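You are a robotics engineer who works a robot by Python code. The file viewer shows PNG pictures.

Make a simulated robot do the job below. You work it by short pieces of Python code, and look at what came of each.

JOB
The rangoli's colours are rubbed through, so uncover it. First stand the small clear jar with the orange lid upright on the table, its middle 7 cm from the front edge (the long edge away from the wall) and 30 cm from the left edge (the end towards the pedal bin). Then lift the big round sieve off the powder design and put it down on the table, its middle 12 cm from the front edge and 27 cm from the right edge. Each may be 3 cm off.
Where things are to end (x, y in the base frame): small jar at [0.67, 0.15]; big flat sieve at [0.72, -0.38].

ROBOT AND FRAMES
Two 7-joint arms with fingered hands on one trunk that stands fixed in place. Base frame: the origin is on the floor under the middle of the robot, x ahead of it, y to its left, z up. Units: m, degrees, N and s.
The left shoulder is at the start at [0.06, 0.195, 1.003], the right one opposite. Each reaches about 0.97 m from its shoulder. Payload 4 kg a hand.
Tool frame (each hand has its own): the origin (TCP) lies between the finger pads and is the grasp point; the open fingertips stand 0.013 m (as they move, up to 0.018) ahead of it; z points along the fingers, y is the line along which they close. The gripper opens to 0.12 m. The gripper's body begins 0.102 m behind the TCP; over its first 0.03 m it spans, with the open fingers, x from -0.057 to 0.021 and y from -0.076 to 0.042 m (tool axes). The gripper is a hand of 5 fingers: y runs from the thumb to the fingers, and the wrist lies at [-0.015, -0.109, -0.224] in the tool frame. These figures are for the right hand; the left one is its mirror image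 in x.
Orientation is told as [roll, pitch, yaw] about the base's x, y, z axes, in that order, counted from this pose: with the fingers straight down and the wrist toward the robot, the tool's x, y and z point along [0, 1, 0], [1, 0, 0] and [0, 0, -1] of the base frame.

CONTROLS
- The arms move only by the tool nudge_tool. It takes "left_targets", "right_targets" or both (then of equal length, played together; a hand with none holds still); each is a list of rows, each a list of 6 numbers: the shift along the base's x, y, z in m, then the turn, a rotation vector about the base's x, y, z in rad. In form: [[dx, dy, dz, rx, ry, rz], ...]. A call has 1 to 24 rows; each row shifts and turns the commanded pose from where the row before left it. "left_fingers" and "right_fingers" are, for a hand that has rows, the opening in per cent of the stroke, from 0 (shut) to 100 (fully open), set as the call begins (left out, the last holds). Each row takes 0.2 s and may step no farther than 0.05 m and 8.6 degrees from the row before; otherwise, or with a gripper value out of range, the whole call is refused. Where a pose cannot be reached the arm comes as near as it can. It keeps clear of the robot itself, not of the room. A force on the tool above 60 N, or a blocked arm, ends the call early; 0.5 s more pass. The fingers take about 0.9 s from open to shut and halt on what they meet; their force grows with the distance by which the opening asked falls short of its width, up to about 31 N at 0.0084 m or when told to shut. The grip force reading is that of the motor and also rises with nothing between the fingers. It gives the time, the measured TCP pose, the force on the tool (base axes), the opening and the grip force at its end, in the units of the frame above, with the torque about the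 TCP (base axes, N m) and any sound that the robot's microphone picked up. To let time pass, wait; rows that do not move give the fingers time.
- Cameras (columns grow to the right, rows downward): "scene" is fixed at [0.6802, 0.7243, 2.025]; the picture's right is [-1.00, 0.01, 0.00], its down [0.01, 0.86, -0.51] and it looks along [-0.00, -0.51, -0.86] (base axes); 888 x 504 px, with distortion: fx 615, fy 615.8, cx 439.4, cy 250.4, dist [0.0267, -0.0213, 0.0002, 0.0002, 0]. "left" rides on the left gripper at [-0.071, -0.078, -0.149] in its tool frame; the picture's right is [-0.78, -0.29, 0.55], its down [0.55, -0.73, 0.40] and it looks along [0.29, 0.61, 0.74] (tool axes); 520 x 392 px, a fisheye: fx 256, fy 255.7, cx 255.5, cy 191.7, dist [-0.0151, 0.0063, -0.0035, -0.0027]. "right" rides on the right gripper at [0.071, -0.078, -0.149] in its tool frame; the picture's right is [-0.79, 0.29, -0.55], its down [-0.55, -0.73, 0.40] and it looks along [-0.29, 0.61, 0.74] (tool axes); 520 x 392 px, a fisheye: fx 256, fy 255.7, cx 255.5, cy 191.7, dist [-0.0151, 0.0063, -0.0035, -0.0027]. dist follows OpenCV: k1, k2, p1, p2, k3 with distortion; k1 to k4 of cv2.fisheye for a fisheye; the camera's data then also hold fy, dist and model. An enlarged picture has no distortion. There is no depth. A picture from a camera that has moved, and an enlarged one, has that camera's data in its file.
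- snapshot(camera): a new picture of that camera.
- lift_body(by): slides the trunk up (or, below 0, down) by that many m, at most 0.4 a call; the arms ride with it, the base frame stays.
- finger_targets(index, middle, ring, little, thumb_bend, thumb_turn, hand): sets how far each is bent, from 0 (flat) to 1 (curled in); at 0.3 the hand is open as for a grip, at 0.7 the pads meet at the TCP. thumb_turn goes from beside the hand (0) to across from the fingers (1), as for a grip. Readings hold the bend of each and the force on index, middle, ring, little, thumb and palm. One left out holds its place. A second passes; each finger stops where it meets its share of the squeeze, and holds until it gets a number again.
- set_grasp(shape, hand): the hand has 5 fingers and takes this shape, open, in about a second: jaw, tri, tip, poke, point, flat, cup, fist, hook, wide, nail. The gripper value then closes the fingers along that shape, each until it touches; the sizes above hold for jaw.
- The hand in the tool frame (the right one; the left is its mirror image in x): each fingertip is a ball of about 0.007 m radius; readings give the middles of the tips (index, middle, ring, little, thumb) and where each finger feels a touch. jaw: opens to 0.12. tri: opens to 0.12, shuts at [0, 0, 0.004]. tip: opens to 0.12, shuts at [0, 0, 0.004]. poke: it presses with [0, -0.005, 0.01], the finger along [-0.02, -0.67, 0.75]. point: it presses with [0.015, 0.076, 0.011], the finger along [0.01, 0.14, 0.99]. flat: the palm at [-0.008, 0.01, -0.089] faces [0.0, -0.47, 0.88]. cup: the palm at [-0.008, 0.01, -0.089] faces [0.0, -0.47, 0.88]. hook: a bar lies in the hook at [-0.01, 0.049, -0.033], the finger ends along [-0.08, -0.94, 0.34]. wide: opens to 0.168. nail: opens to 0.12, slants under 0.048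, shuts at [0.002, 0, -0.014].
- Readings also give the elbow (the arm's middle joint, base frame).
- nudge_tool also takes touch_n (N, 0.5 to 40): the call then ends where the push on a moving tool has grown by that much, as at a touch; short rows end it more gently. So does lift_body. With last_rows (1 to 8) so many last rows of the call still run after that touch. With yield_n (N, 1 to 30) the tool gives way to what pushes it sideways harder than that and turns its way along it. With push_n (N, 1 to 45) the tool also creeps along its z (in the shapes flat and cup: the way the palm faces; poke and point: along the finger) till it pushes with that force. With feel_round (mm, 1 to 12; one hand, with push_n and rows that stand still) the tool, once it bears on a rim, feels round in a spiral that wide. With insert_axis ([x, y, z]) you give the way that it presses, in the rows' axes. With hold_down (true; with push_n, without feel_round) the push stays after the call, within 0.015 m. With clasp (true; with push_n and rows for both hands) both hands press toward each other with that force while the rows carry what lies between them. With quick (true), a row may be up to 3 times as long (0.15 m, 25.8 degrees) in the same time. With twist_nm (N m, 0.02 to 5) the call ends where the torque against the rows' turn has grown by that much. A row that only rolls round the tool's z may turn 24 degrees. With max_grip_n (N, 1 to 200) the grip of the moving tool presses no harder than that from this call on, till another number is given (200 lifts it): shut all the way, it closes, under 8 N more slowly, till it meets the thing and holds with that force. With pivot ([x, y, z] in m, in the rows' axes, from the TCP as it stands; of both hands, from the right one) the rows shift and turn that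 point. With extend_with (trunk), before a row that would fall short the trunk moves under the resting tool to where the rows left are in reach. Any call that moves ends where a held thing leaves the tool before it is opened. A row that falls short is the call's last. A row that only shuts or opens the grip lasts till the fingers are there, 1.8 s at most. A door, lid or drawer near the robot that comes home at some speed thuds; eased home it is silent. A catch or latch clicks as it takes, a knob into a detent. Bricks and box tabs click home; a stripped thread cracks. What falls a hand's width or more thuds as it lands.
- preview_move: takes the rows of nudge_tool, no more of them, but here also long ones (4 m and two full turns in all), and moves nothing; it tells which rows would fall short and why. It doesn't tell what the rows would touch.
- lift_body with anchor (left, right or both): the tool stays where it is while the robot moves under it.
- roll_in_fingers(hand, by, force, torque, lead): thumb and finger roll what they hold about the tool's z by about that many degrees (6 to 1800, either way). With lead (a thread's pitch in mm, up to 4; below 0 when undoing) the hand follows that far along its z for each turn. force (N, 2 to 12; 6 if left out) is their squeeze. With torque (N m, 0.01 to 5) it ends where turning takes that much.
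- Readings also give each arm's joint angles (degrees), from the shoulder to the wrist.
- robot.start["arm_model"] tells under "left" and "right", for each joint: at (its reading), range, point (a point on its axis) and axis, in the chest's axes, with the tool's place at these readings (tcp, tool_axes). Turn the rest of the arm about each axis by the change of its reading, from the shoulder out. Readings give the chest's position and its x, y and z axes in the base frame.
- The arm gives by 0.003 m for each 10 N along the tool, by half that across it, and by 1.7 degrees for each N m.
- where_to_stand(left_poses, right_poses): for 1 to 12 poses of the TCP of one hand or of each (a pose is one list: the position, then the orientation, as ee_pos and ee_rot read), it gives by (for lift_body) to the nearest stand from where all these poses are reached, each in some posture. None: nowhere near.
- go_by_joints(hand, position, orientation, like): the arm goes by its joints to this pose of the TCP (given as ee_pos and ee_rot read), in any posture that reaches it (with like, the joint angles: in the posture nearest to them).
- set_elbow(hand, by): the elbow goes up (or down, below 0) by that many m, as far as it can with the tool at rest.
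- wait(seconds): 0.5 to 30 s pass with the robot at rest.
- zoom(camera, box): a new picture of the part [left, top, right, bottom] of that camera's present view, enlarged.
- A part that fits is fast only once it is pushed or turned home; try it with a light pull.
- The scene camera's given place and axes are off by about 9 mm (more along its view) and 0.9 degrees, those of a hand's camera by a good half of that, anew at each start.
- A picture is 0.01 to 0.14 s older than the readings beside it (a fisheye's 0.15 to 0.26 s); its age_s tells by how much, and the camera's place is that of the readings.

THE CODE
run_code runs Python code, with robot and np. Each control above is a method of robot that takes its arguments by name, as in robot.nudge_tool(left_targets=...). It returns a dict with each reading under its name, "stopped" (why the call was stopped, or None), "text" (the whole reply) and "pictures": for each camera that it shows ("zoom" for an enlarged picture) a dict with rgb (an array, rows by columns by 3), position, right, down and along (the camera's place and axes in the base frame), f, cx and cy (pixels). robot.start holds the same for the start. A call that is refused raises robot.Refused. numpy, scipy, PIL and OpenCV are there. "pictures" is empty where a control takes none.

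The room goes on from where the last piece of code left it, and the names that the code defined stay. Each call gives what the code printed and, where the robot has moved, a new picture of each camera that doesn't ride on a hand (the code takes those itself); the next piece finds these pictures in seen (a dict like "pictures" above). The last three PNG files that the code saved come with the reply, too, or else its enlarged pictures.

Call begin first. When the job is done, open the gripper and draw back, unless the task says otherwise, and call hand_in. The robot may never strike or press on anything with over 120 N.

Request:
begin()

```text
The code runs in /workdir/runs/start0.
t: 0.0
left_ee_pos: [0.5091, 0.1748, 1.0253]
left_ee_rot: [0.0, 0.1, -0.1]
left_force: [0.0, -0.4, -0.5]
left_wrist_torque: [-0.01, 0.0, -0.03]
left_finger_gap: 0.1199
left_grip_force: 0.1
left_shape: jaw
left_bend: [0.3, 0.3, 0.3, 0.3, 0.3, 0.97]
left_finger forces: [0.0, 0.0, 0.1, 0.0, 0.1, 0.0]
left_fingertips: [[-0.0059, 0.0669, 0.0056], [0.0104, 0.0665, 0.0046], [0.0274, 0.0676, 0.0004], [0.0434, 0.069, -0.0175], [0.0003, -0.0671, 0.0021]]
left_joint angles: [-14.5, -5.2, 6.4, 129.2, -51.6, 36.1, 51.8]
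left_elbow: [0.0664, 0.3131, 1.3357]
right_ee_pos: [0.5795, -0.2586, 1.0375]
right_ee_rot: [0.0, 0.2, 0.1]
right_force: [-0.4, 0.3, 0.2]
right_wrist_torque: [-0.01, 0.05, 0.01]
right_finger_gap: 0.1198
right_grip_force: 0.1
right_shape: jaw
right_bend: [0.3, 0.3, 0.3, 0.3, 0.3, 0.97]
right_finger forces: [0.1, 0.0, 0.0, 0.0, 0.0, 0.0]
right_fingertips: [[0.0057, 0.0669, 0.0055], [-0.0109, 0.0661, 0.0045], [-0.0277, 0.0671, -0.0009], [-0.0427, 0.0686, -0.018], [0.0005, -0.0675, 0.0016]]
right_joint angles: [-8.5, 2.6, 0.5, 112.8, -39.6, 34.9, 29.2]
right_elbow: [0.1127, -0.3068, 1.337]
trunk travel left (down, up): [-0.425, 0.165]
chest position: [0.002, -0.0002, 1.0041]
chest axes: [[1.0, -0.0002, -0.0012], [0.0002, 1.0, 0.0001], [0.0012, -0.0001, 1.0]]
at 0 s; pictures: scene
```

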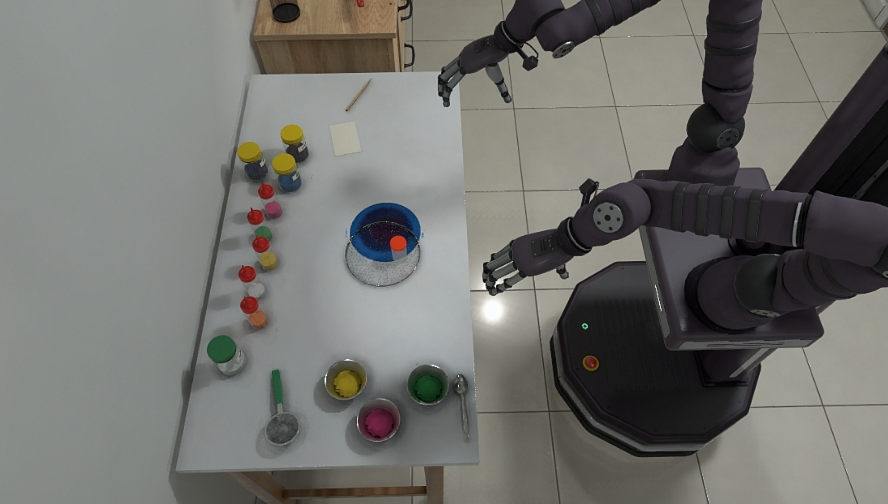

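```python
print(robot.start.keys())
print({k:v for k,v in robot.start['pictures']['scene'].items() if k!='rgb'})
r=robot.zoom(camera='scene',box=[325,185,445,305])
print({k:v for k,v in r['pictures']['zoom'].items() if k!='rgb'}, r['pictures']['zoom']['rgb'].shape)
from PIL import Image
def save(p,n): Image.fromarray(p['rgb']).save(n)
save(r['pictures']['zoom'],'z.png')
for c in ['left','right']:
    s=robot.snapshot(camera=c); save(s['pictures'][c],c+'.png'); print({k:v for k,v in s['pictures'][c].items() if k!='rgb'})
print(robot.start['arm_model'])
```

```text
dict_keys(['stopped', 'text', 't', 'left_ee_pos', 'left_ee_rot', 'left_force', 'left_wrist_torque', 'left_finger_gap', 'left_grip_force', 'left_shape', 'left_bend', 'left_finger forces', 'left_fingertips', 'left_joint angles', 'left_elbow', 'right_ee_pos', 'right_ee_rot', 'right_force', 'right_wrist_torque', 'right_finger_gap', 'right_grip_force', 'right_shape', 'right_bend', 'right_finger forces', 'right_fingertips', 'right_joint angles', 'right_elbow', 'trunk travel left (down, up)', 'chest position', 'chest axes', 'pictures', 'arm_model'])
{'position': array([0.6802, 0.7243, 2.025 ]), 'right': array([-1.    ,  0.0089,  0.    ]), 'down': array([ 0.0076,  0.8572, -0.5149]), 'along': array([-0.0046, -0.5148, -0.8573]), 'f': 615.0, 'cx': 439.4, 'cy': 250.4, 'fy': 615.8, 'dist': array([ 0.0267, -0.0213,  0.0002,  0.0002,  0.    ]), 'model': 'radial', 'age_s': 0.088}
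{'position': array([0.6802, 0.7243, 2.025 ]), 'right': array([-1.    ,  0.0089,  0.    ]), 'down': array([ 0.0076,  0.8572, -0.5149]), 'along': array([-0.0046, -0.5148, -0.8573]), 'f': 2591.3, 'cx': 672.9, 'cy': 274.8, 'age_s': 0.088} (505, 888, 3)
{'position': array([0.4321, 0.1056, 1.1751]), 'right': array([-0.2907, -0.7848, -0.5472]), 'down': array([-0.7356,  0.5491, -0.3966]), 'along': array([ 0.6118,  0.2873, -0.737 ]), 'f': 256.0, 'cx': 255.5, 'cy': 191.7, 'fy': 255.7, 'dist': array([-0.0151,  0.0063, -0.0035, -0.0027]), 'model': 'fisheye', 'age_s': 0.238}
{'position': array([ 0.5021, -0.1881,  1.188 ]), 'right': array([ 0.2911, -0.7858,  0.5457]), 'down': array([-0.7358, -0.5485, -0.3973]), 'along': array([ 0.6115, -0.2859, -0.7378]), 'f': 256.0, 'cx': 255.5, 'cy': 191.7, 'fy': 255.7, 'dist': array([-0.0151,  0.0063, -0.0035, -0.0027]), 'model': 'fisheye', 'age_s': 0.233}
{'left': {'at': [-14.48, -5.23, 6.37, 129.18, -51.63, 36.12, 51.82], 'range': [[-129.0, 129.0], [-84.0, 118.0], [-147.0, 147.0], [2.0, 147.0], [-164.0, 164.0], [-115.0, 115.0], [-172.0, 172.0]], 'point': [[0.059, 0.1377, -0.1558], [0.0588, 0.1948, 0.0003], [0.0493, 0.2331, 0.0984], [0.0623, 0.3112, 0.3349], [0.1699, 0.2622, 0.3189], [0.3976, 0.1907, 0.2475], [0.4398, 0.1907, 0.1916]], 'axis': [[-0.0011, 0.343, 0.9393], [0.2505, 0.9095, -0.3318], [0.0893, -0.363, -0.9275], [0.3559, 0.8814, -0.3107], [-0.7776, 0.4637, 0.4247], [0.6273, 0.618, 0.4739], [-0.6029, 0.0003, 0.7978]], 'slides': [False, False, False, False, False, False, False], 'tcp': [0.5065, 0.1757, 0.024], 'tool_axes': [[0.0003, 1.0, -0.0001], [1.0, -0.0003, 0.0014], [0.0014, -0.0001, -1.0]]}, 'right': {'at': [-8.53, 2.61, 0.49, 112.75, -39.55, 34.95, 29.24], 'range': [[-129.0, 129.0], [-84.0, 118.0], [-147.0, 147.0], [2.0, 147.0], [-164.0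, 164.0], [-115.0, 115.0], [-172.0, 172.0]], 'point': [[0.059, -0.1376, -0.1557], [0.0588, -0.1945, 0.0004], [0.0634, -0.23, 0.0998], [0.1114, -0.3068, 0.3323], [0.2284, -0.2844, 0.3252], [0.4684, -0.2737, 0.2595], [0.5106, -0.2736, 0.2036]], 'axis': [[0.0011, 0.3428, -0.9394], [-0.1487, 0.929, 0.3388], [0.044, -0.3361, 0.9408], [-0.1571, 0.9277, 0.3387], [0.8928, 0.28, -0.3528], [-0.3899, 0.8726, -0.2942], [0.6027, 0.0003, -0.798]], 'slides': [False, False, False, False, False, False, False], 'tcp': [0.5773, -0.2586, 0.0359], 'tool_axes': [[-0.0002, 1.0, 0.0002], [1.0, 0.0002, 0.0012], [0.0012, 0.0002, -1.0]]}}
at 0 s; pictures: z.png, left.png, right.png
```

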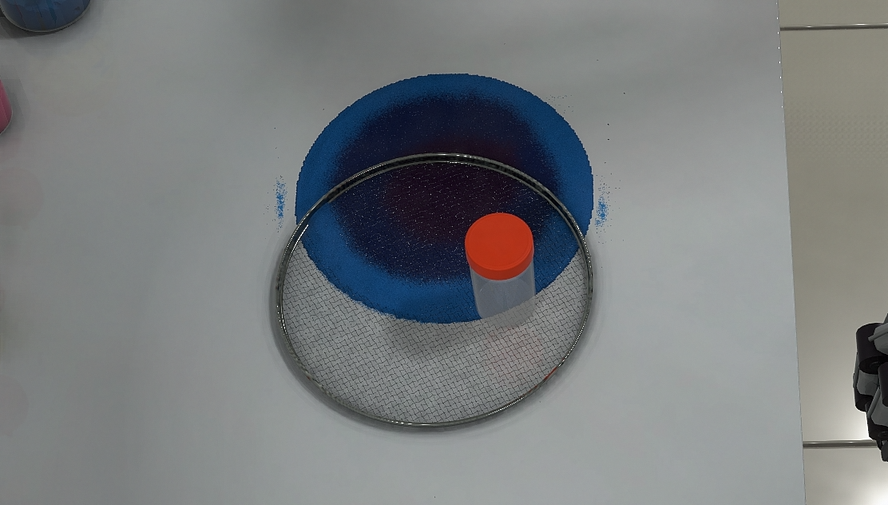

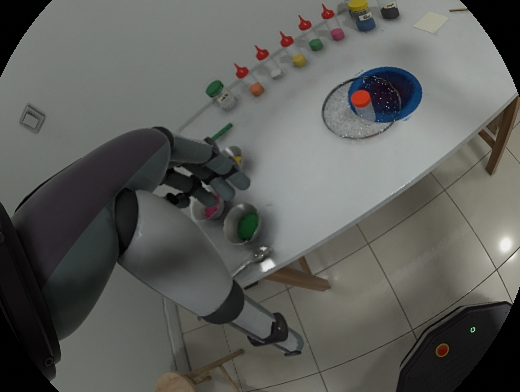

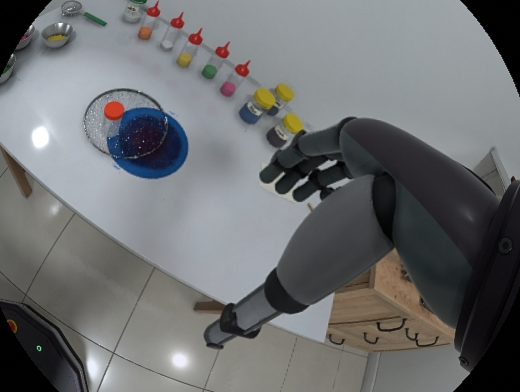

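```python
import cv2
def ray(p,u,v):
    f=p['f']; fy=p.get('fy',f)
    K=np.array([[f,0,p['cx']],[0,fy,p['cy']],[0,0,1.]])
    pt=np.array([[[u,v]]],float)
    m=p.get('model')
    if m=='fisheye': x,y=cv2.fisheye.undistortPoints(pt,K,np.array(p['dist'],float))[0,0]
    elif m=='radial': x,y=cv2.undistortPoints(pt,K,np.array(p['dist'],float))[0,0]
    else: x,y=(u-p['cx'])/f,(v-p['cy'])/fy
    d=np.array(p['along'])+x*np.array(p['right'])+y*np.array(p['down'])
    return np.array(p['position']),d/np.linalg.norm(d)
def onz(p,u,v,z):
    o,d=ray(p,u,v); return o+d*(z-o[2])/d[2]
def tri(*rs):
    A=np.zeros((3,3));b=np.zeros(3)
    for o,d in rs:
        M=np.eye(3)-np.outer(d,d);A+=M;b+=M@o
    X=np.linalg.solve(A,b)
    return X,[float(np.linalg.norm(np.cross(X-o,d))) for o,d in rs]
def proj(p,X):
    X=np.atleast_2d(X)-np.array(p['position'])
    c=np.stack([X@np.array(p['right']),X@np.array(p['down']),X@np.array(p['along'])],1)
    f=p['f']; fy=p.get('fy',f)
    K=np.array([[f,0,p['cx']],[0,fy,p['cy']],[0,0,1.]])
    m=p.get('model')
    if m=='fisheye': return cv2.fisheye.projectPoints(c[None].astype(float),np.zeros(3),np.zeros(3),K,np.array(p['dist'],float))[0][0]
    if m=='radial': return cv2.projectPoints(c,np.zeros(3),np.zeros(3),K,np.array(p['dist'],float))[0][:,0]
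    return np.stack([f*c[:,0]/c[:,2]+p['cx'],fy*c[:,1]/c[:,2]+p['cy']],1)
def zoom(c,box,n):
    p=robot.zoom(camera=c,box=box)['pictures']['zoom']; save(p,n); return p
S0=r['pictures']['zoom']
L0=zoom('left',[310,55,435,149],'zl.png')
R0=zoom('right',[72,80,205,180],'zr.png')
S1=zoom('scene',[335,205,435,295],'zs.png')
print(L0['rgb'].shape)
```

```text
(520, 520, 3)
at 0 s; pictures: zl.png, zr.png, zs.png
```

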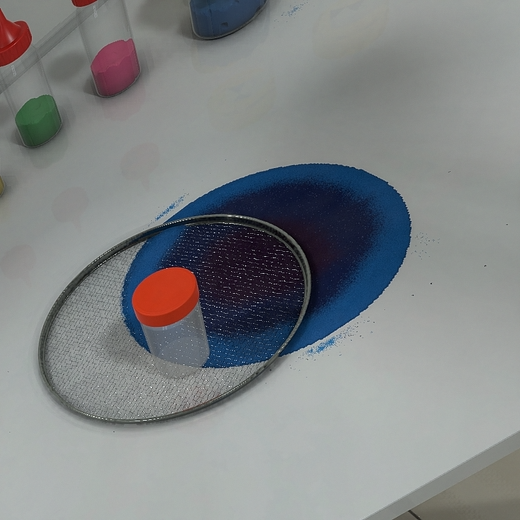

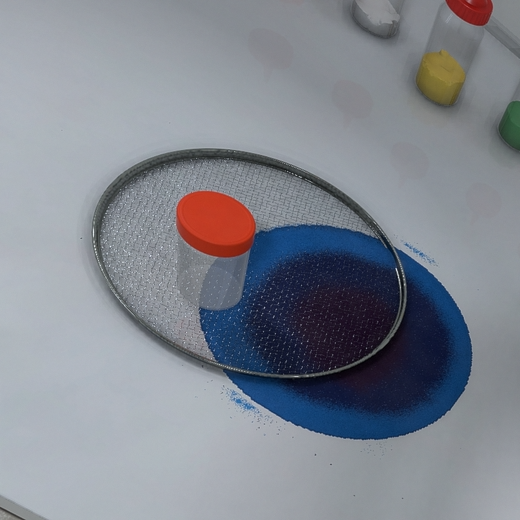

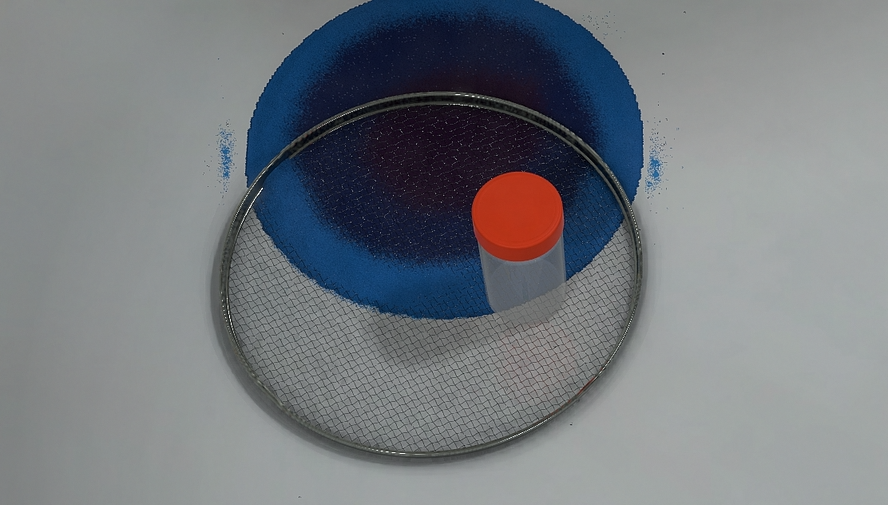

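```python
print('lid',tri(ray(L0,165,291),ray(R0,217,218),ray(S1,518,210)))
print('lid LR',tri(ray(L0,165,291),ray(R0,217,218)))
print('dab1',tri(ray(L0,322,346),ray(R0,241,401),ray(S1,656,168)), tri(ray(L0,322,346),ray(R0,241,401)))
print('dab2',tri(ray(L0,170,209),ray(R0,417,249),ray(S1,226,157)), tri(ray(L0,170,209),ray(R0,417,249)))
sc=robot.start['pictures']['scene']
for z in [0.72,0.74,0.76]:
    print(z,[onz(sc,*uv,z).round(3) for uv in [(479,463),(176,471),(251,75),(459,71)]])
```

```text
lid (array([ 0.76944425, -0.02215852,  0.82310519]), [0.0032946945933949746, 0.004338060774713598, 0.0025808194849358183])
lid LR (array([ 0.76926989, -0.02327151,  0.824698  ]), [0.003590007153669097, 0.0035900071536690854])
dab1 (array([ 0.71415314, -0.08174853,  0.75674623]), [0.0027066475606708296, 0.003270137370733205, 0.0006355594798493488]) (array([ 0.71498987, -0.08192625,  0.755885  ]), [0.0029666894005688648, 0.002966689400568524])
dab2 (array([ 0.90321577, -0.09409052,  0.75575542]), [0.004007274862398415, 0.006045801494198033, 0.00430615018179413]) (array([ 0.90358104, -0.09570498,  0.7574691 ]), [0.004630999318527088, 0.004630999318527082])
0.72 [array([0.597, 0.448, 0.72 ]), array([1.212, 0.457, 0.72 ]), array([ 1.228, -0.672,  0.72 ]), array([ 0.609, -0.684,  0.72 ])]
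0.74 [array([0.598, 0.452, 0.74 ]), array([1.204, 0.461, 0.74 ]), array([ 1.22, -0.65,  0.74]), array([ 0.61 , -0.663,  0.74 ])]
0.76 [array([0.599, 0.456, 0.76 ]), array([1.195, 0.465, 0.76 ]), array([ 1.211, -0.629,  0.76 ]), array([ 0.611, -0.641,  0.76 ])]
at 0 s; pictures: none, as the robot has not moved
```

```python
from scipy.spatial.transform import Rotation as Rot
R0m=np.array([[0,1,0],[1,0,0],[0,0,-1.]]).T
state={'r':robot.start}
def Rof(rpy): return Rot.from_euler('xyz',rpy,degrees=True)
def pose(h): 
    r=state['r']; return np.array(r[h+'_ee_pos']),Rof(r[h+'_ee_rot'])
def show(r,hs=('left','right')):
    print('t',r['t'],'stopped',r['stopped'])
    for h in hs:
        print(' ',h,r[h+'_ee_pos'],r[h+'_ee_rot'],'F',r[h+'_force'],'T',r[h+'_wrist_torque'],'gap',r[h+'_finger_gap'],'gf',r[h+'_grip_force'],'ff',r[h+'_finger forces'])
    for k in r:
        if 'sound' in k or 'touch' in k: print('  ',k,r[k])
def rows_to(h,p,rpy=None,step=0.03,ang=6,n=None):
    p0,R=pose(h)
    dp=np.array(p,float)-p0
    rv=np.zeros(3) if rpy is None else (Rof(rpy)*R.inv()).as_rotvec()
    if n is None: n=int(max(1,np.ceil(np.linalg.norm(dp)/step),np.ceil(np.degrees(np.linalg.norm(rv))/ang)))
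    return [list(map(float,np.r_[dp/n,rv/n]))]*n
def nudge(**kw):
    r=robot.nudge_tool(**kw); state['r']=r; return r
def go(h,p,rpy=None,step=0.03,ang=6,quiet=False,**kw):
    rows=rows_to(h,p,rpy,step,ang)
    for i in range(0,len(rows),24):
        r=nudge(**{h+'_targets':rows[i:i+24]},**kw)
        if r['stopped']: break
    if not quiet: show(r,(h,))
    return r
def snap(c,n=None):
    p=robot.snapshot(camera=c)['pictures'][c]
    if n: save(p,n)
    return p
print(robot.preview_move(left_targets=rows_to('left',[0.769,-0.022,0.81],[0,0,0],n=4))['text'])
r=go('left',[0.72,0.05,0.95],[0,0,0])
print(r['text'])
La=snap('left','l.png')
```

```text
every row is in reach
left fingertips at the last pose, as now bent (base frame): [[0.835, -0.027, 0.806], [0.835, -0.01, 0.806], [0.836, 0.007, 0.811], [0.837, 0.022, 0.829], [0.701, -0.021, 0.809]]
t 3.3 stopped None
  left [0.7195, 0.0496, 0.9518] [0.0, 0.1, -0.1] F [0.1, 0.4, 0.1] T [0.01, 0.02, -0.02] gap 0.1199 gf 0.0 ff [0.0, 0.0, 0.1, 0.1, 0.0, 0.1]
t: 3.3
left_ee_pos: [0.7195, 0.0496, 0.9518]
left_ee_rot: [0.0, 0.1, -0.1]
left_force: [0.1, 0.4, 0.1]
left_wrist_torque: [0.01, 0.02, -0.02]
left_finger_gap: 0.1199
left_grip_force: 0.0
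left_shape: jaw
left_bend: [0.3, 0.3, 0.3, 0.3, 0.3, 0.97]
left_finger forces: [0.0, 0.0, 0.1, 0.1, 0.0, 0.1]
left_fingertips: [[-0.0059, 0.0669, 0.0056], [0.0104, 0.0665, 0.0046], [0.0274, 0.0676, 0.0004], [0.0434, 0.069, -0.0175], [0.0003, -0.0671, 0.0021]]
left_joint angles: [-16.6, 36.5, 7.0, 91.2, -61.5, 37.5, 60.4]
left_elbow: [0.2875, 0.2166, 1.2741]
right_ee_pos: [0.5796, -0.2591, 1.0375]
right_ee_rot: [0.1, 0.2, 0.1]
right_force: [-0.1, 0.8, 0.3]
right_wrist_torque: [-0.01, -0.02, 0.02]
right_finger_gap: 0.1198
right_grip_force: 0.0
right_shape: jaw
right_bend: [0.3, 0.3, 0.3, 0.3, 0.3, 0.97]
right_finger forces: [0.0, 0.1, 0.0, 0.0, 0.0, 0.0]
right_fingertips: [[0.0057, 0.0669, 0.0055], [-0.0109, 0.0661, 0.0045], [-0.0277, 0.0671, -0.0009], [-0.0427, 0.0686, -0.018], [0.0005, -0.0675, 0.0016]]
right_joint angles: [-8.5, 2.5, 0.5, 112.8, -39.5, 35.0, 29.2]
right_elbow: [0.112, -0.3079, 1.3338]
left joints allow a turn about the tool's z of: [100.0, -90.0]
trunk travel left (down, up): [-0.425, 0.165]
chest position: [0.002, -0.0003, 1.0031]
chest axes: [[1.0, 0.0, -0.002], [0.0, 1.0, 0.0005], [0.002, -0.0005, 1.0]]
at 3 s; pictures: scene, l.png
```

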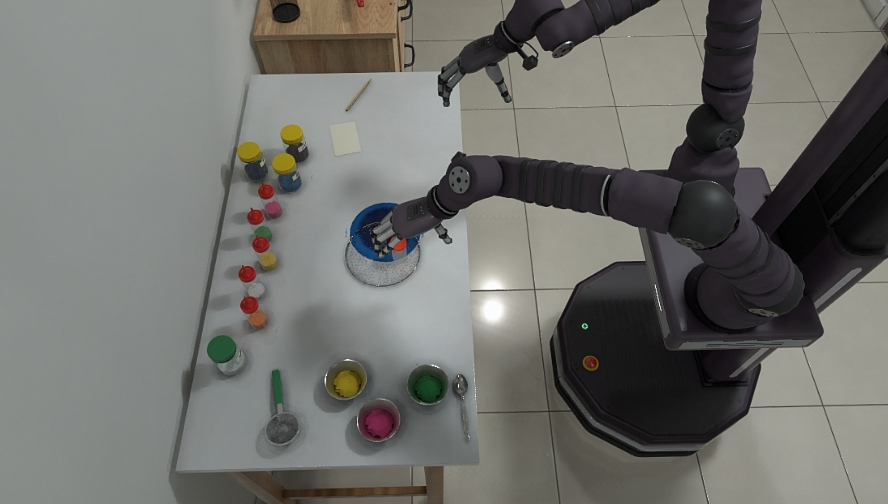

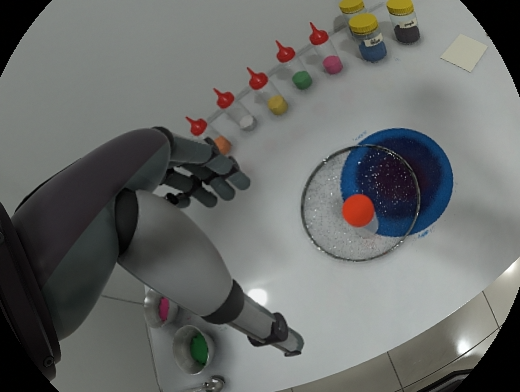

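```python
L1=zoom('left',[290,120,460,280],'l1.png')
r=go('left',[0.72,0.05,0.87],[0,0,0])
Lb=snap('left','l.png')
c=proj(Lb,[0.80,-0.03,0.76])[0]; print(c)
L2=zoom('left',[int(c[0]-95),int(c[1]-95),int(c[0]+95),int(c[1]+95)],'l2.png')
```

```text
t 4.5 stopped None
  left [0.7201, 0.0525, 0.8694] [0.0, 0.1, -0.1] F [-0.4, -0.1, -0.3] T [-0.02, 0.0, 0.0] gap 0.1199 gf 0.1 ff [0.0, 0.0, 0.1, 0.0, 0.1, 0.1]
[346.12944559 174.93325163]
at 5 s; pictures: scene, l1.png, l.png, l2.png
```

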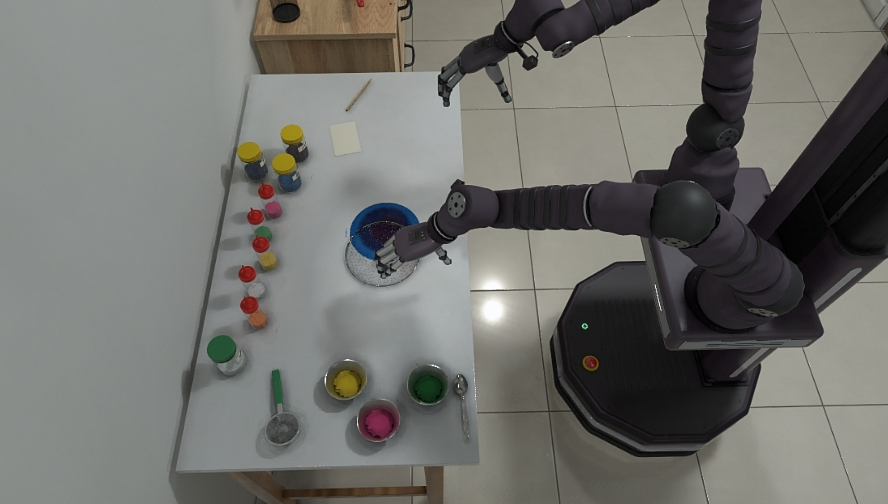

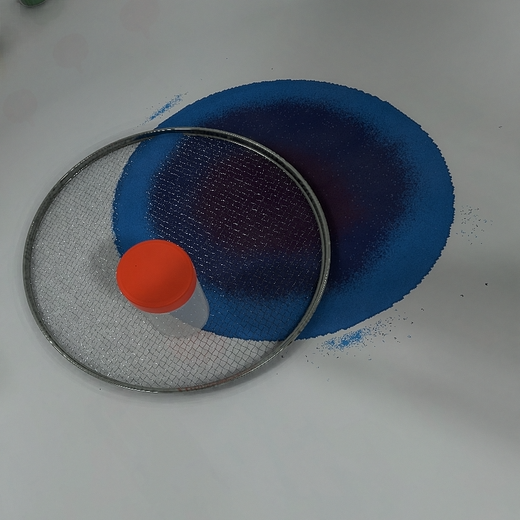

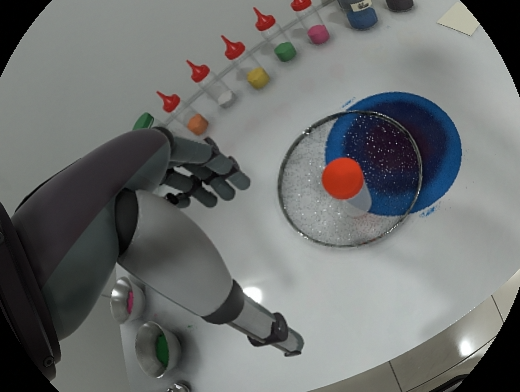

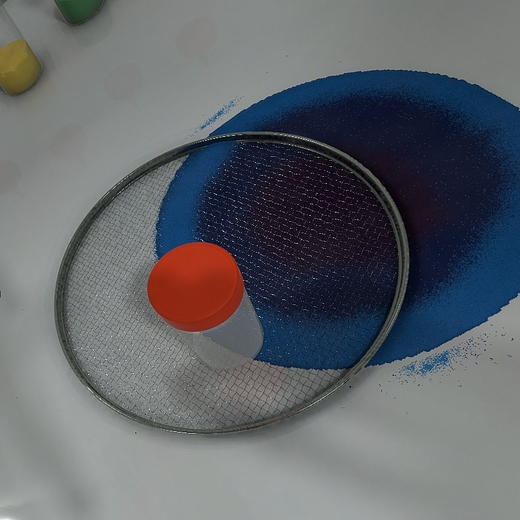

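```python
from scipy.optimize import least_squares
def orange_contour(p,seed):
    im=p['rgb'].astype(int)
    m=((im[...,0]>110)&(im[...,0]>2.2*im[...,1])&(im[...,0]>2.5*im[...,2])).astype(np.uint8)
    n,lab=cv2.connectedComponents(m)
    mm=(lab==lab[int(seed[1]),int(seed[0])]).astype(np.uint8)
    cs,_=cv2.findContours(mm,cv2.RETR_EXTERNAL,cv2.CHAIN_APPROX_NONE)
    return max(cs,key=len)[:,0].astype(float)
th=np.linspace(0,2*np.pi,90,endpoint=False)
def circ(x,y,z,r): return np.stack([x+r*np.cos(th),y+r*np.sin(th),np.full_like(th,z)],1)
dirs=np.stack([np.cos(th[::3]),np.sin(th[::3])],1)
def lidres(q,views,fix=None):
    out=[]
    for p,c in views:
        P=proj(p,np.vstack([circ(q[0],q[1],q[2],q[3]),circ(q[0],q[1],q[2]-q[4],q[3])]))
        dist=np.linalg.norm(np.array(q[:3])-p['position'])
        out.append(((P@dirs.T).max(0)-(c@dirs.T).max(0)-0.5)*dist/p['f']*1000)
    return np.concatenate(out)
V={n:(p,orange_contour(p,s)) for n,p,s in [('L0',L0,(165,291)),('L1',L1,(156,273)),('L2',L2,(193,281)),('R0',R0,(217,218)),('S1',S1,(518,210))]}
for ks in [['L0','L1','L2'],['L0','L1','L2','R0','S1'],['L1','L2','R0']]:
    s=least_squares(lidres,[0.769,-0.022,0.82,0.018,0.01],args=([V[k] for k in ks],))
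    print(ks,s.x.round(4),np.sqrt(np.mean(s.fun**2)))
print('dab1',tri(ray(L0,322,346),ray(L1,347,340),ray(L2,432,363)))
print('dab2',tri(ray(L0,170,209),ray(L1,163,109),ray(L2,217,116)))
print('speck',tri(ray(L0,486,265),ray(L1,487,284)))
rim={'L0':(L0,[(41,345),(60,293),(120,243),(210,217),(270,226),(306,268),(300,325),(250,380),(190,413),(130,421),(70,404)]),
'L1':(L1,[(26,262),(48,198),(110,149),(190,130),(265,152),(315,203),(327,260),(298,333),(240,375),(165,390),(90,373),(42,323)]),
'L2':(L2,[(58,300),(83,226),(160,159),(255,134),(340,156),(393,210),(406,270),(374,350),(300,408),(210,432),(125,412),(72,357)]),
'R0':(R0,[(95,235),(120,180),(200,151),(300,173),(375,225),(405,290),(380,350),(300,377),(200,360),(120,300)]),
'S1':(S1,[(223,295),(250,195),(340,117),(450,95),(560,126),(625,200),(640,270),(600,376),(520,436),(430,456),(320,433),(250,375)])}
for z in [0.755,0.765]:
  for k,(p,pts) in rim.items():
    P=np.array([onz(p,*uv,z) for uv in pts])
    s=least_squares(lambda q:np.hypot(P[:,0]-q[0],P[:,1]-q[1])-q[2],[0.8,0,0.08])
    print(z,k,s.x.round(4),np.abs(s.fun).max().round(4))
```

```text
['L0', 'L1', 'L2'] [ 0.7607 -0.022   0.8282  0.0184  0.0099] 1.0242458468163602
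['L0', 'L1', 'L2', 'R0', 'S1'] [ 0.7671 -0.0226  0.8234  0.0188  0.0101] 3.289075232895521
['L1', 'L2', 'R0'] [ 0.7623 -0.0243  0.8318  0.0181  0.0099] 3.6490088195856387
dab1 (array([ 0.70519284, -0.08000307,  0.76450299]), [0.002004710544208317, 0.0017568318849737333, 0.0013961636831421637])
dab2 (array([ 0.89106542, -0.09332867,  0.76203434]), [0.0008202774402298176, 0.0003194164901833325, 0.000720657175476425])
speck (array([ 0.69356618, -0.15058796,  0.76642097]), [0.010055436447935398, 0.010055436447935525])
0.755 L0 [ 0.813  -0.0339  0.0917] 0.0027
0.755 L1 [ 0.8042 -0.0319  0.0912] 0.0012
0.755 L2 [ 0.808  -0.033   0.0913] 0.001
0.755 R0 [ 0.8192 -0.03    0.0923] 0.0012
0.755 S1 [ 0.8092 -0.0318  0.0896] 0.0008
0.765 L0 [ 0.8039 -0.0306  0.0895] 0.0027
0.765 L1 [ 0.7995 -0.0316  0.0886] 0.0011
0.765 L2 [ 0.8018 -0.0325  0.0879] 0.0009
0.765 R0 [ 0.8119 -0.0337  0.0901] 0.0012
0.765 S1 [ 0.8081 -0.0259  0.0889] 0.0008
at 5 s; pictures: none, as the robot has not moved
```

```python
from PIL import ImageDraw
def tips(h,r=None):
    r=r or state['r']
    p=np.array(r[h+'_ee_pos']);R=Rof(r[h+'_ee_rot']).as_matrix()@R0m
    return p+np.array(r[h+'_fingertips'])@R.T
def overlay(p,pts,n,rad=0.007):
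    im=Image.fromarray(p['rgb']);d=ImageDraw.Draw(im)
    for X in pts:
        u,v=proj(p,X)[0]; rr=rad*p['f']/((np.array(X)-p['position'])@p['along'])
        d.ellipse([u-rr,v-rr,u+rr,v+rr],outline=(255,255,0))
    im.save(n)
T=tips('left');print(T, proj(Lb,T))
A=zoom('left',[170,130,270,230],'a.png');overlay(A,T,'a.png')
B=zoom('left',[250,300,330,380],'b.png');overlay(B,T,'b.png')
```

```text
[[0.78697972 0.04648326 0.86368325]
 [0.78660992 0.06278393 0.86468394]
 [0.78774692 0.07978198 0.86888202]
 [0.78920608 0.09577945 0.88677955]
 [0.65299706 0.05291712 0.86741711]] [[247.0123691  181.36408624]
 [232.18560859 191.5229921 ]
 [214.81360174 199.11290736]
 [188.2387038  199.96326513]
 [295.09139962 338.90466431]]
at 5 s; pictures: a.png, b.png
```

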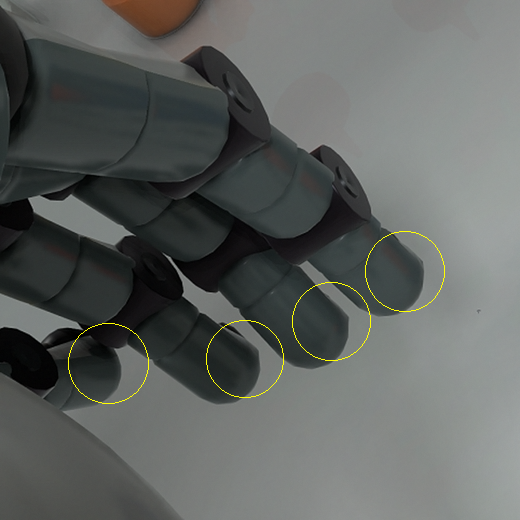

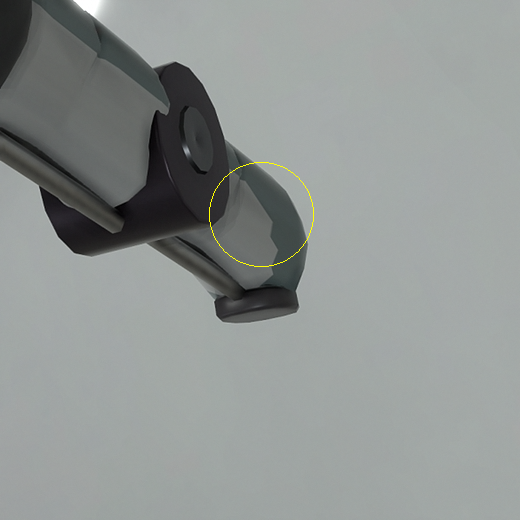

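```python
def toolR(h): return pose(h)[1].as_matrix()@R0m
def zoomat(h,X,half,n=None):
    s=snap(h); c=proj(s,X)[0]
    box=[int(max(0,c[0]-half)),int(max(0,c[1]-half)),int(min(519,c[0]+half)),int(min(391,c[1]+half))]
    p=robot.zoom(camera=h,box=box)['pictures']['zoom']; p['Rt']=toolR(h); p['h']=h
    if n: save(p,n)
    return p
for p in (L0,L1,L2): p['Rt']=Rof([0,0.1,-0.1]).as_matrix()@R0m; p['h']='left'
R0['Rt']=Rof([0,0.2,0.1]).as_matrix()@R0m; R0['h']='right'
LV=[]
for i,(p,o) in enumerate([([0.74,0.06,0.90],[0,0,-45]),([0.70,0.02,0.90],[0,0,35]),([0.70,0.06,0.88],[0,-25,0])]):
    pv=robot.preview_move(left_targets=rows_to('left',p,o,n=4))['text'].split('\n')[0]; print(pv)
    if 'every row' not in pv: continue
    go('left',p,o); state['r']=robot.wait(seconds=0.5)
    LV.append(zoomat('left',[0.79,-0.04,0.77],90,f'v{i}.png'))
```

```text
every row is in reach
t 6.7 stopped None
  left [0.7386, 0.0585, 0.9001] [0.1, -0.3, -44.7] F [-0.8, 0.1, 0.4] T [0.01, -0.03, -0.03] gap 0.1199 gf 0.0 ff [0.0, 0.0, 0.1, 0.0, 0.0, 0.0]
every row is in reach
t 10.6 stopped None
  left [0.6988, 0.0212, 0.898] [0.1, -0.1, 34.9] F [-0.2, 0.6, -0.3] T [0.0, 0.0, -0.01] gap 0.1199 gf 0.1 ff [0.1, 0.1, 0.0, 0.0, 0.0, 0.1]
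every row is in reach
t 13.3 stopped None
  left [0.6994, 0.0579, 0.8803] [-0.2, -24.8, 0.0] F [0.3, -0.3, 0.2] T [-0.02, -0.01, -0.02] gap 0.1199 gf 0.0 ff [0.1, 0.0, 0.0, 0.0, 0.0, 0.0]
at 14 s; pictures: scene, v0.png, v1.png, v2.png
```

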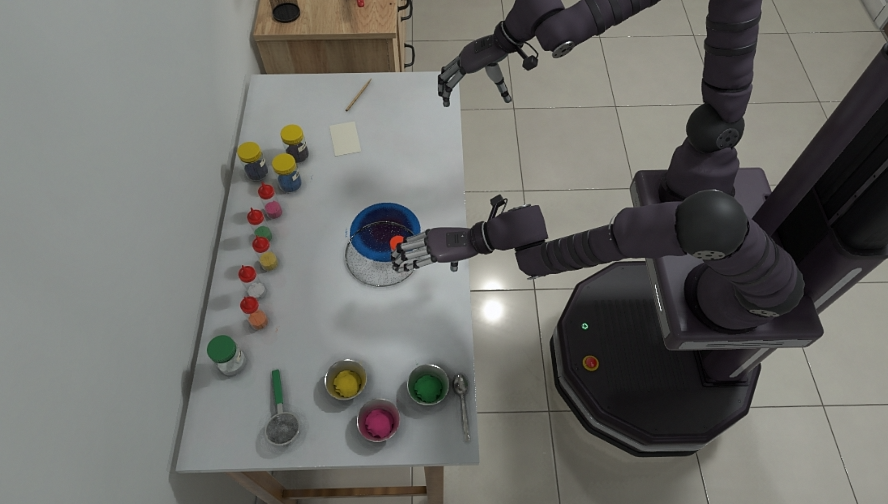

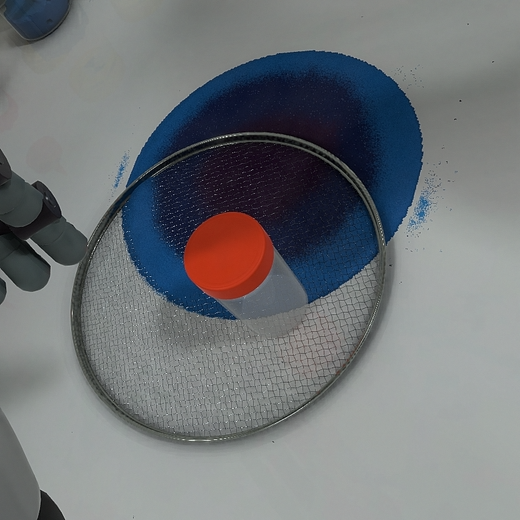

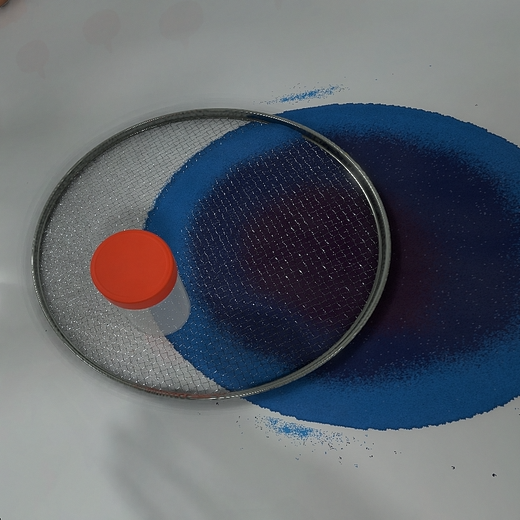

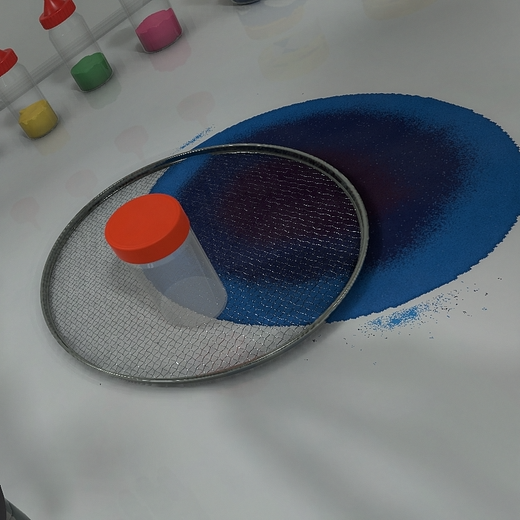

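```python
def corr(p,d):
    Rt=p.get('Rt',np.eye(3)); W=Rt@Rot.from_rotvec(d[3:]).as_matrix()@Rt.T
    q=dict(p); q['position']=np.array(p['position'])+Rt@d[:3]
    for k in ('right','down','along'): q[k]=W@np.array(p[k])
    return q
for i,s in enumerate([(225,250),(133,265),(145,222)]): V[f'v{i}']=(LV[i],orange_contour(LV[i],s))
def bluec(p,u,v,rad):
    im=p['rgb'].astype(float); w=np.clip(im[...,2]-im[...,0]-15,0,None)
    yy,xx=np.mgrid[:im.shape[0],:im.shape[1]]
    w=w*((xx-u)**2+(yy-v)**2<rad**2)
    return (w*xx).sum()/w.sum(),(w*yy).sum()/w.sum()
obs={'dab1':{'L0':(322,346),'L1':(347,340),'L2':(432,363),'v0':(424,207),'v1':(292,429),'v2':(400,318),'R0':(241,401),'S1':(656,168)},
     'dab2':{'L0':(170,209),'L1':(163,109),'L2':(217,116),'v0':(121,170),'v1':(307,95),'v2':(196,139),'R0':(417,249),'S1':(226,157)},
     'sp1':{'L0':(486,265),'L1':(487,284),'v0':(460,101),'v1':(494,475),'S1':(663,53),'R0':(331,464)}}
obs['sp1']={'L1':(487,284),'v0':(460,101),'v1':(494,475)}
def cam(k): return {'L':0,'v':0,'R':1,'S':2}[k[0]]
def res(x,keys):
    D=x[:18].reshape(3,6); out=[]
    out.append(lidres(x[18:23],[(corr(V[k][0],D[cam(k)]),V[k][1]) for k in keys])/3)
    for j,(n,o) in enumerate(obs.items()):
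        X=x[23+3*j:26+3*j]
        for k,uv in o.items():
            if k not in keys: continue
            p=corr(V[k][0],D[cam(k)]); out.append((proj(p,X)[0]-uv)*np.linalg.norm(X-p['position'])/p['f']*1000/1.5)
    sig=np.array([[.003]*3+[.005]*3,[.003]*3+[.005]*3,[.006]*3+[.009]*3])
    out.append((D/sig).ravel())
    return np.concatenate(out)
x0=np.r_[np.zeros(18),0.765,-0.022,0.825,0.018,0.01,0.71,-0.08,0.755,0.9,-0.09,0.755,0.69,-0.15,0.755]
for keys in [list(V),['L0','v0','v1','v2','R0','S1']]:
    s=least_squares(res,x0,args=(keys,),x_scale=0.01)
    print(s.x[:18].reshape(3,6).round(4),s.x[18:23].round(4),s.x[23:].reshape(-1,3).round(4),np.sqrt(np.mean(s.fun**2)))
    J=s.jac; print('sd',np.sqrt(np.diag(np.linalg.inv(J.T@J)))[18:26].round(4))
    D=s.x[:18].reshape(3,6)
    for k in V: print(k,np.sqrt(np.mean(lidres(s.x[18:23],[(corr(V[k][0],D[cam(k)]),V[k][1])])**2)).round(2),end='; ')
    print()
```

```text
[[ 0.0001  0.001   0.004  -0.0023 -0.0051  0.0067]
 [ 0.0003 -0.0035  0.0033  0.0084 -0.0008  0.0009]
 [-0.001  -0.0015 -0.0007 -0.0029 -0.0017 -0.0107]] [ 0.7617 -0.0249  0.8267  0.0182  0.0105] [[ 0.7064 -0.0834  0.7616]
 [ 0.8927 -0.0976  0.7596]
 [ 0.7018 -0.1445  0.7605]] 0.42410377228643886
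sd [0.0007 0.0007 0.0017 0.0003 0.0015 0.0008 0.0009 0.0019]
L0 0.41; L1 1.08; L2 0.56; R0 0.24; S1 0.27; v0 0.73; v1 0.86; v2 0.9; 
[[-0.0006 -0.0003  0.0033  0.0007 -0.0059  0.0043]
 [-0.0012 -0.0043  0.0032  0.0091 -0.0027  0.0016]
 [-0.001  -0.0002  0.0004 -0.0029 -0.002  -0.0103]] [ 0.7627 -0.026   0.8237  0.0184  0.0107] [[ 0.7066 -0.0855  0.758 ]
 [ 0.8949 -0.0995  0.7559]
 [ 0.7026 -0.1478  0.7548]] 0.32914864697427176
sd [0.0007 0.0008 0.0019 0.0004 0.0016 0.0009 0.0011 0.0023]
L0 0.23; L1 2.32; L2 1.11; R0 0.28; S1 0.18; v0 0.27; v1 0.67; v2 0.68;
at 14 s; pictures: none, as the robot has not moved
```

```python
DL,DR,DS=D.copy(); XB=s.x.copy()
go('left',[0.7627,-0.028,0.89],[0,0,0])
r=robot.set_grasp(shape='tri',hand='left'); state['r']=r
go('left',[0.7627,-0.028,0.855],[0,0,0],left_fingers=65)
r=robot.wait(seconds=0.6); state['r']=r; show(r,['left']); print(r['left_fingertips']); print(tips('left').round(4))
p=snap('left','l.png'); p['Rt']=toolR('left')
z=zoomat('left',[0.7627,-0.026,0.83],90,'a.png')
V['v3']=(z,orange_contour(z,proj(corr(z,DL),[0.7627,-0.026,0.82])[0]))
s2=least_squares(lambda q:lidres([q[0],q[1],0.8237,0.0184,0.0107],[(corr(z,DL),V['v3'][1])]),[0.76,-0.026]);print(s2.x,np.sqrt(np.mean(s2.fun**2)))
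```

```text
t 15.6 stopped None
  left [0.7633, -0.0272, 0.8921] [0.3, -0.1, 0.0] F [-0.7, 0.1, 0.2] T [-0.01, 0.0, -0.01] gap 0.1199 gf 0.0 ff [0.0, 0.1, 0.1, 0.1, 0.1, 0.1]
t 17.5 stopped None
  left [0.7608, -0.0289, 0.853] [-0.1, 0.3, 0.0] F [-0.3, 0.0, -0.2] T [0.0, 0.01, 0.01] gap 0.0799 gf 0.0 ff [0.1, 0.0, 0.1, 0.0, 0.0, 0.1]
t 18.1 stopped None
  left [0.7609, -0.0289, 0.8528] [-0.1, 0.3, 0.0] F [0.0, 0.3, -0.1] T [0.0, 0.0, 0.0] gap 0.0781 gf 0.0 ff [0.0, 0.0, 0.0, 0.0, 0.1, 0.0]
[[-0.0084, 0.0459, 0.005], [0.0086, 0.046, 0.0047], [0.0241, -0.0105, -0.0663], [0.0367, -0.0112, -0.0721], [-0.0004, -0.0467, 0.0038]]
[[ 0.8068 -0.0373  0.8476]
 [ 0.8069 -0.0203  0.8478]
 [ 0.7507 -0.0047  0.9191]
 [ 0.7501  0.0079  0.9249]
 [ 0.7142 -0.0293  0.8492]]
[ 0.76255113 -0.02353811] 0.24173774312347543
at 18 s; pictures: scene, l.png, a.png
```

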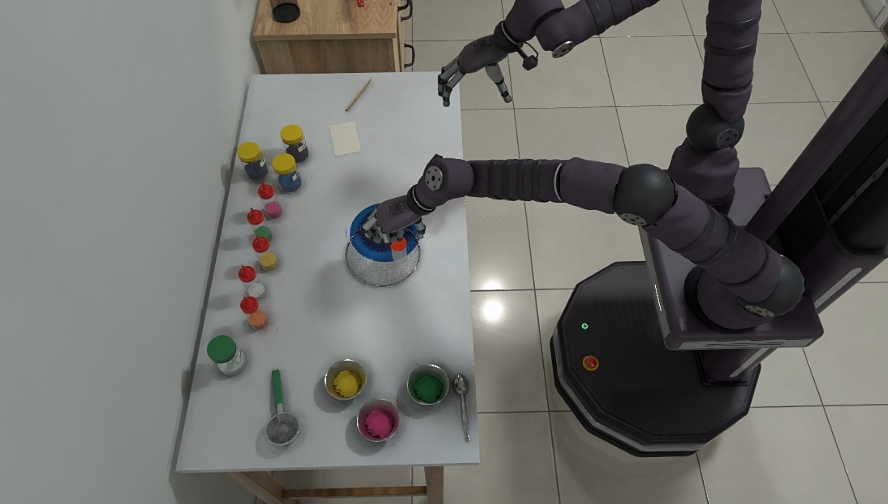

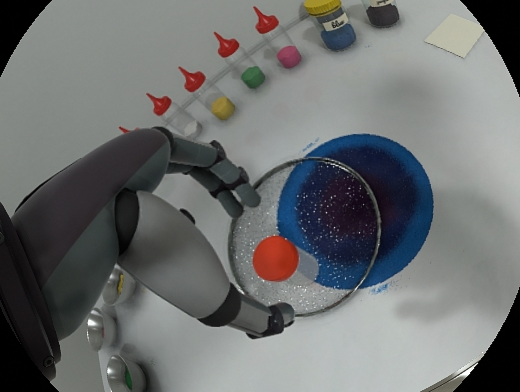

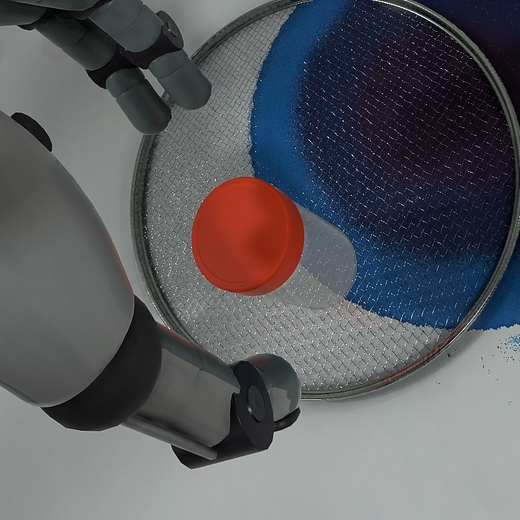

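```python
def settle(hs=('left','right'),t=0.5,q=False):
    r=robot.wait(seconds=t); state['r']=r
    if not q: show(r,hs)
    return r
go('left',[0.7626,-0.0245,0.84],[0,0,0],quiet=True); settle(['left'])
go('left',[0.7626,-0.0245,0.806],[0,0,0],step=0.008,touch_n=4); settle(['left'])
z=zoomat('left',[0.7627,-0.026,0.81],90,'a.png')
```

```text
t 19.4 stopped None
  left [0.7625, -0.0248, 0.8394] [-0.1, 0.2, 0.0] F [0.2, 0.8, -0.4] T [-0.02, 0.01, 0.04] gap 0.0775 gf 0.1 ff [0.0, 0.0, 0.1, 0.0, 0.0, 0.0]
t 21.2 stopped None
  left [0.7644, -0.0239, 0.8064] [-0.2, -0.2, 0.0] F [-0.2, 0.4, 0.2] T [0.02, -0.01, 0.02] gap 0.0775 gf 0.0 ff [0.0, 0.1, 0.0, 0.0, 0.0, 0.1]
t 21.7 stopped None
  left [0.7644, -0.024, 0.8063] [-0.1, -0.2, 0.0] F [-0.5, -0.1, 0.6] T [-0.02, 0.01, 0.0] gap 0.0775 gf 0.0 ff [0.1, 0.0, 0.0, 0.1, 0.0, 0.0]
at 22 s; pictures: scene, a.png
```

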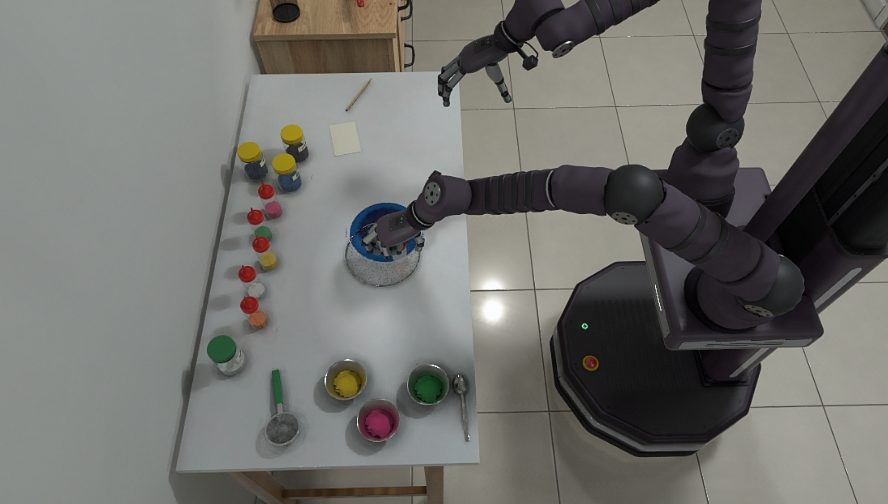

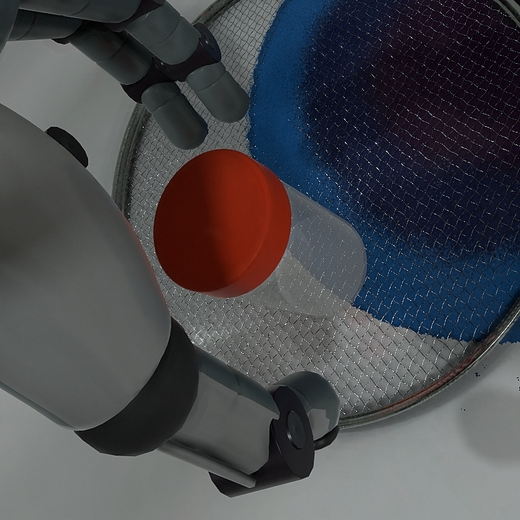

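```python
s2=least_squares(lambda q:lidres([q[0],q[1],q[2],0.0184,0.0107],[(corr(z,DL),orange_contour(z,(270,220)))]),[0.76,-0.026,0.8237]);print(s2.x,np.sqrt(np.mean(s2.fun**2)))
Z6=[0,0,0,0,0,0]
nudge(left_targets=[[-0.0012,-0.0005,0,0,0,0],Z6],left_fingers=45); settle(['left'])
r=nudge(left_targets=[Z6]*6,left_fingers=0,max_grip_n=7); show(r,['left'])
r=settle(['left']); print(r['text'])
z=zoomat('left',[0.7627,-0.026,0.81],90,'a.png')
```

```text
[ 0.78655095 -0.01058229  0.77435526] 3.906487062491924
t 23.2 stopped None
  left [0.7638, -0.0252, 0.8062] [-0.1, -0.2, 0.0] F [0.7, -0.1, 0.0] T [0.0, 0.0, -0.01] gap 0.0543 gf 0.1 ff [0.0, 0.0, 0.1, 0.0, 0.1, 0.1]
t 26.5 stopped None
  left [0.7637, -0.0252, 0.8063] [-0.1, -0.2, 0.0] F [-0.6, -0.3, 0.2] T [-0.02, 0.0, 0.02] gap 0.0206 gf 6.2 ff [4.2, 2.9, 0.0, 0.0, 7.0, 0.0]
   left_touch [[-0.0072, 0.0045, 0.0047], [0.0072, 0.0037, 0.0052], None, None, [-0.0014, -0.0272, 0.0014]]
t 27.0 stopped None
  left [0.7638, -0.0252, 0.8065] [-0.1, -0.2, 0.0] F [0.5, -0.9, 0.5] T [-0.04, -0.03, 0.02] gap 0.0202 gf 7.2 ff [4.5, 3.5, 0.0, 0.1, 7.4, 0.1]
   left_touch [[-0.0065, 0.0055, 0.0051], [0.0062, 0.0027, 0.0057], None, None, [-0.0012, -0.0274, 0.0022]]
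t: 27.0
left_ee_pos: [0.7638, -0.0252, 0.8065]
left_ee_rot: [-0.1, -0.2, 0.0]
left_force: [0.5, -0.9, 0.5]
left_mean force: [0.29, -0.15, 0.42]
left_wrist_torque: [-0.04, -0.03, 0.02]
left_finger_gap: 0.0202
left_grip_force: 7.2
left_shape: tri
left_bend: [0.68, 0.69, 1.0, 1.0, 0.58, 1.0]
left_finger forces: [4.5, 3.5, 0.0, 0.1, 7.4, 0.1]
left_fingertips: [[-0.0089, 0.0092, 0.005], [0.0083, 0.0081, 0.0048], [0.0249, -0.0057, -0.0789], [0.0385, -0.0068, -0.0839], [0.0001, -0.0322, 0.0035]]
left_touch: [[-0.0065, 0.0055, 0.0051], [0.0062, 0.0027, 0.0057], -, -, [-0.0012, -0.0274, 0.0022]]
left_joint angles: [-26.4, 58.3, -8.7, 80.6, -63.9, 24.7, 72.6]
left_elbow: [0.3487, 0.1205, 1.1939]
right_ee_pos: [0.5789, -0.2591, 1.0362]
right_ee_rot: [0.1, 0.2, 0.1]
right_force: [-0.6, -0.2, 0.3]
right_mean force: [0.18, 0.4, -0.29]
right_wrist_torque: [0.0, 0.01, -0.04]
right_finger_gap: 0.1198
right_grip_force: 0.1
right_shape: jaw
right_bend: [0.3, 0.3, 0.3, 0.3, 0.3, 0.97]
right_finger forces: [0.1, 0.1, 0.0, 0.1, 0.1, 0.0]
right_fingertips: [[0.0057, 0.0669, 0.0055], [-0.0109, 0.0661, 0.0045], [-0.0277, 0.0671, -0.0009], [-0.0427, 0.0686, -0.018], [0.0005, -0.0675, 0.0016]]
right_joint angles: [-8.5, 2.5, 0.5, 112.8, -39.5, 35.0, 29.2]
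right_elbow: [0.1104, -0.311, 1.3334]
trunk travel left (down, up): [-0.425, 0.165]
chest position: [0.0022, -0.0006, 1.0033]
chest axes: [[1.0, 0.0, -0.0021], [0.0, 1.0, 0.0008], [0.0021, -0.0008, 1.0]]
at 27 s; pictures: scene, a.png
```

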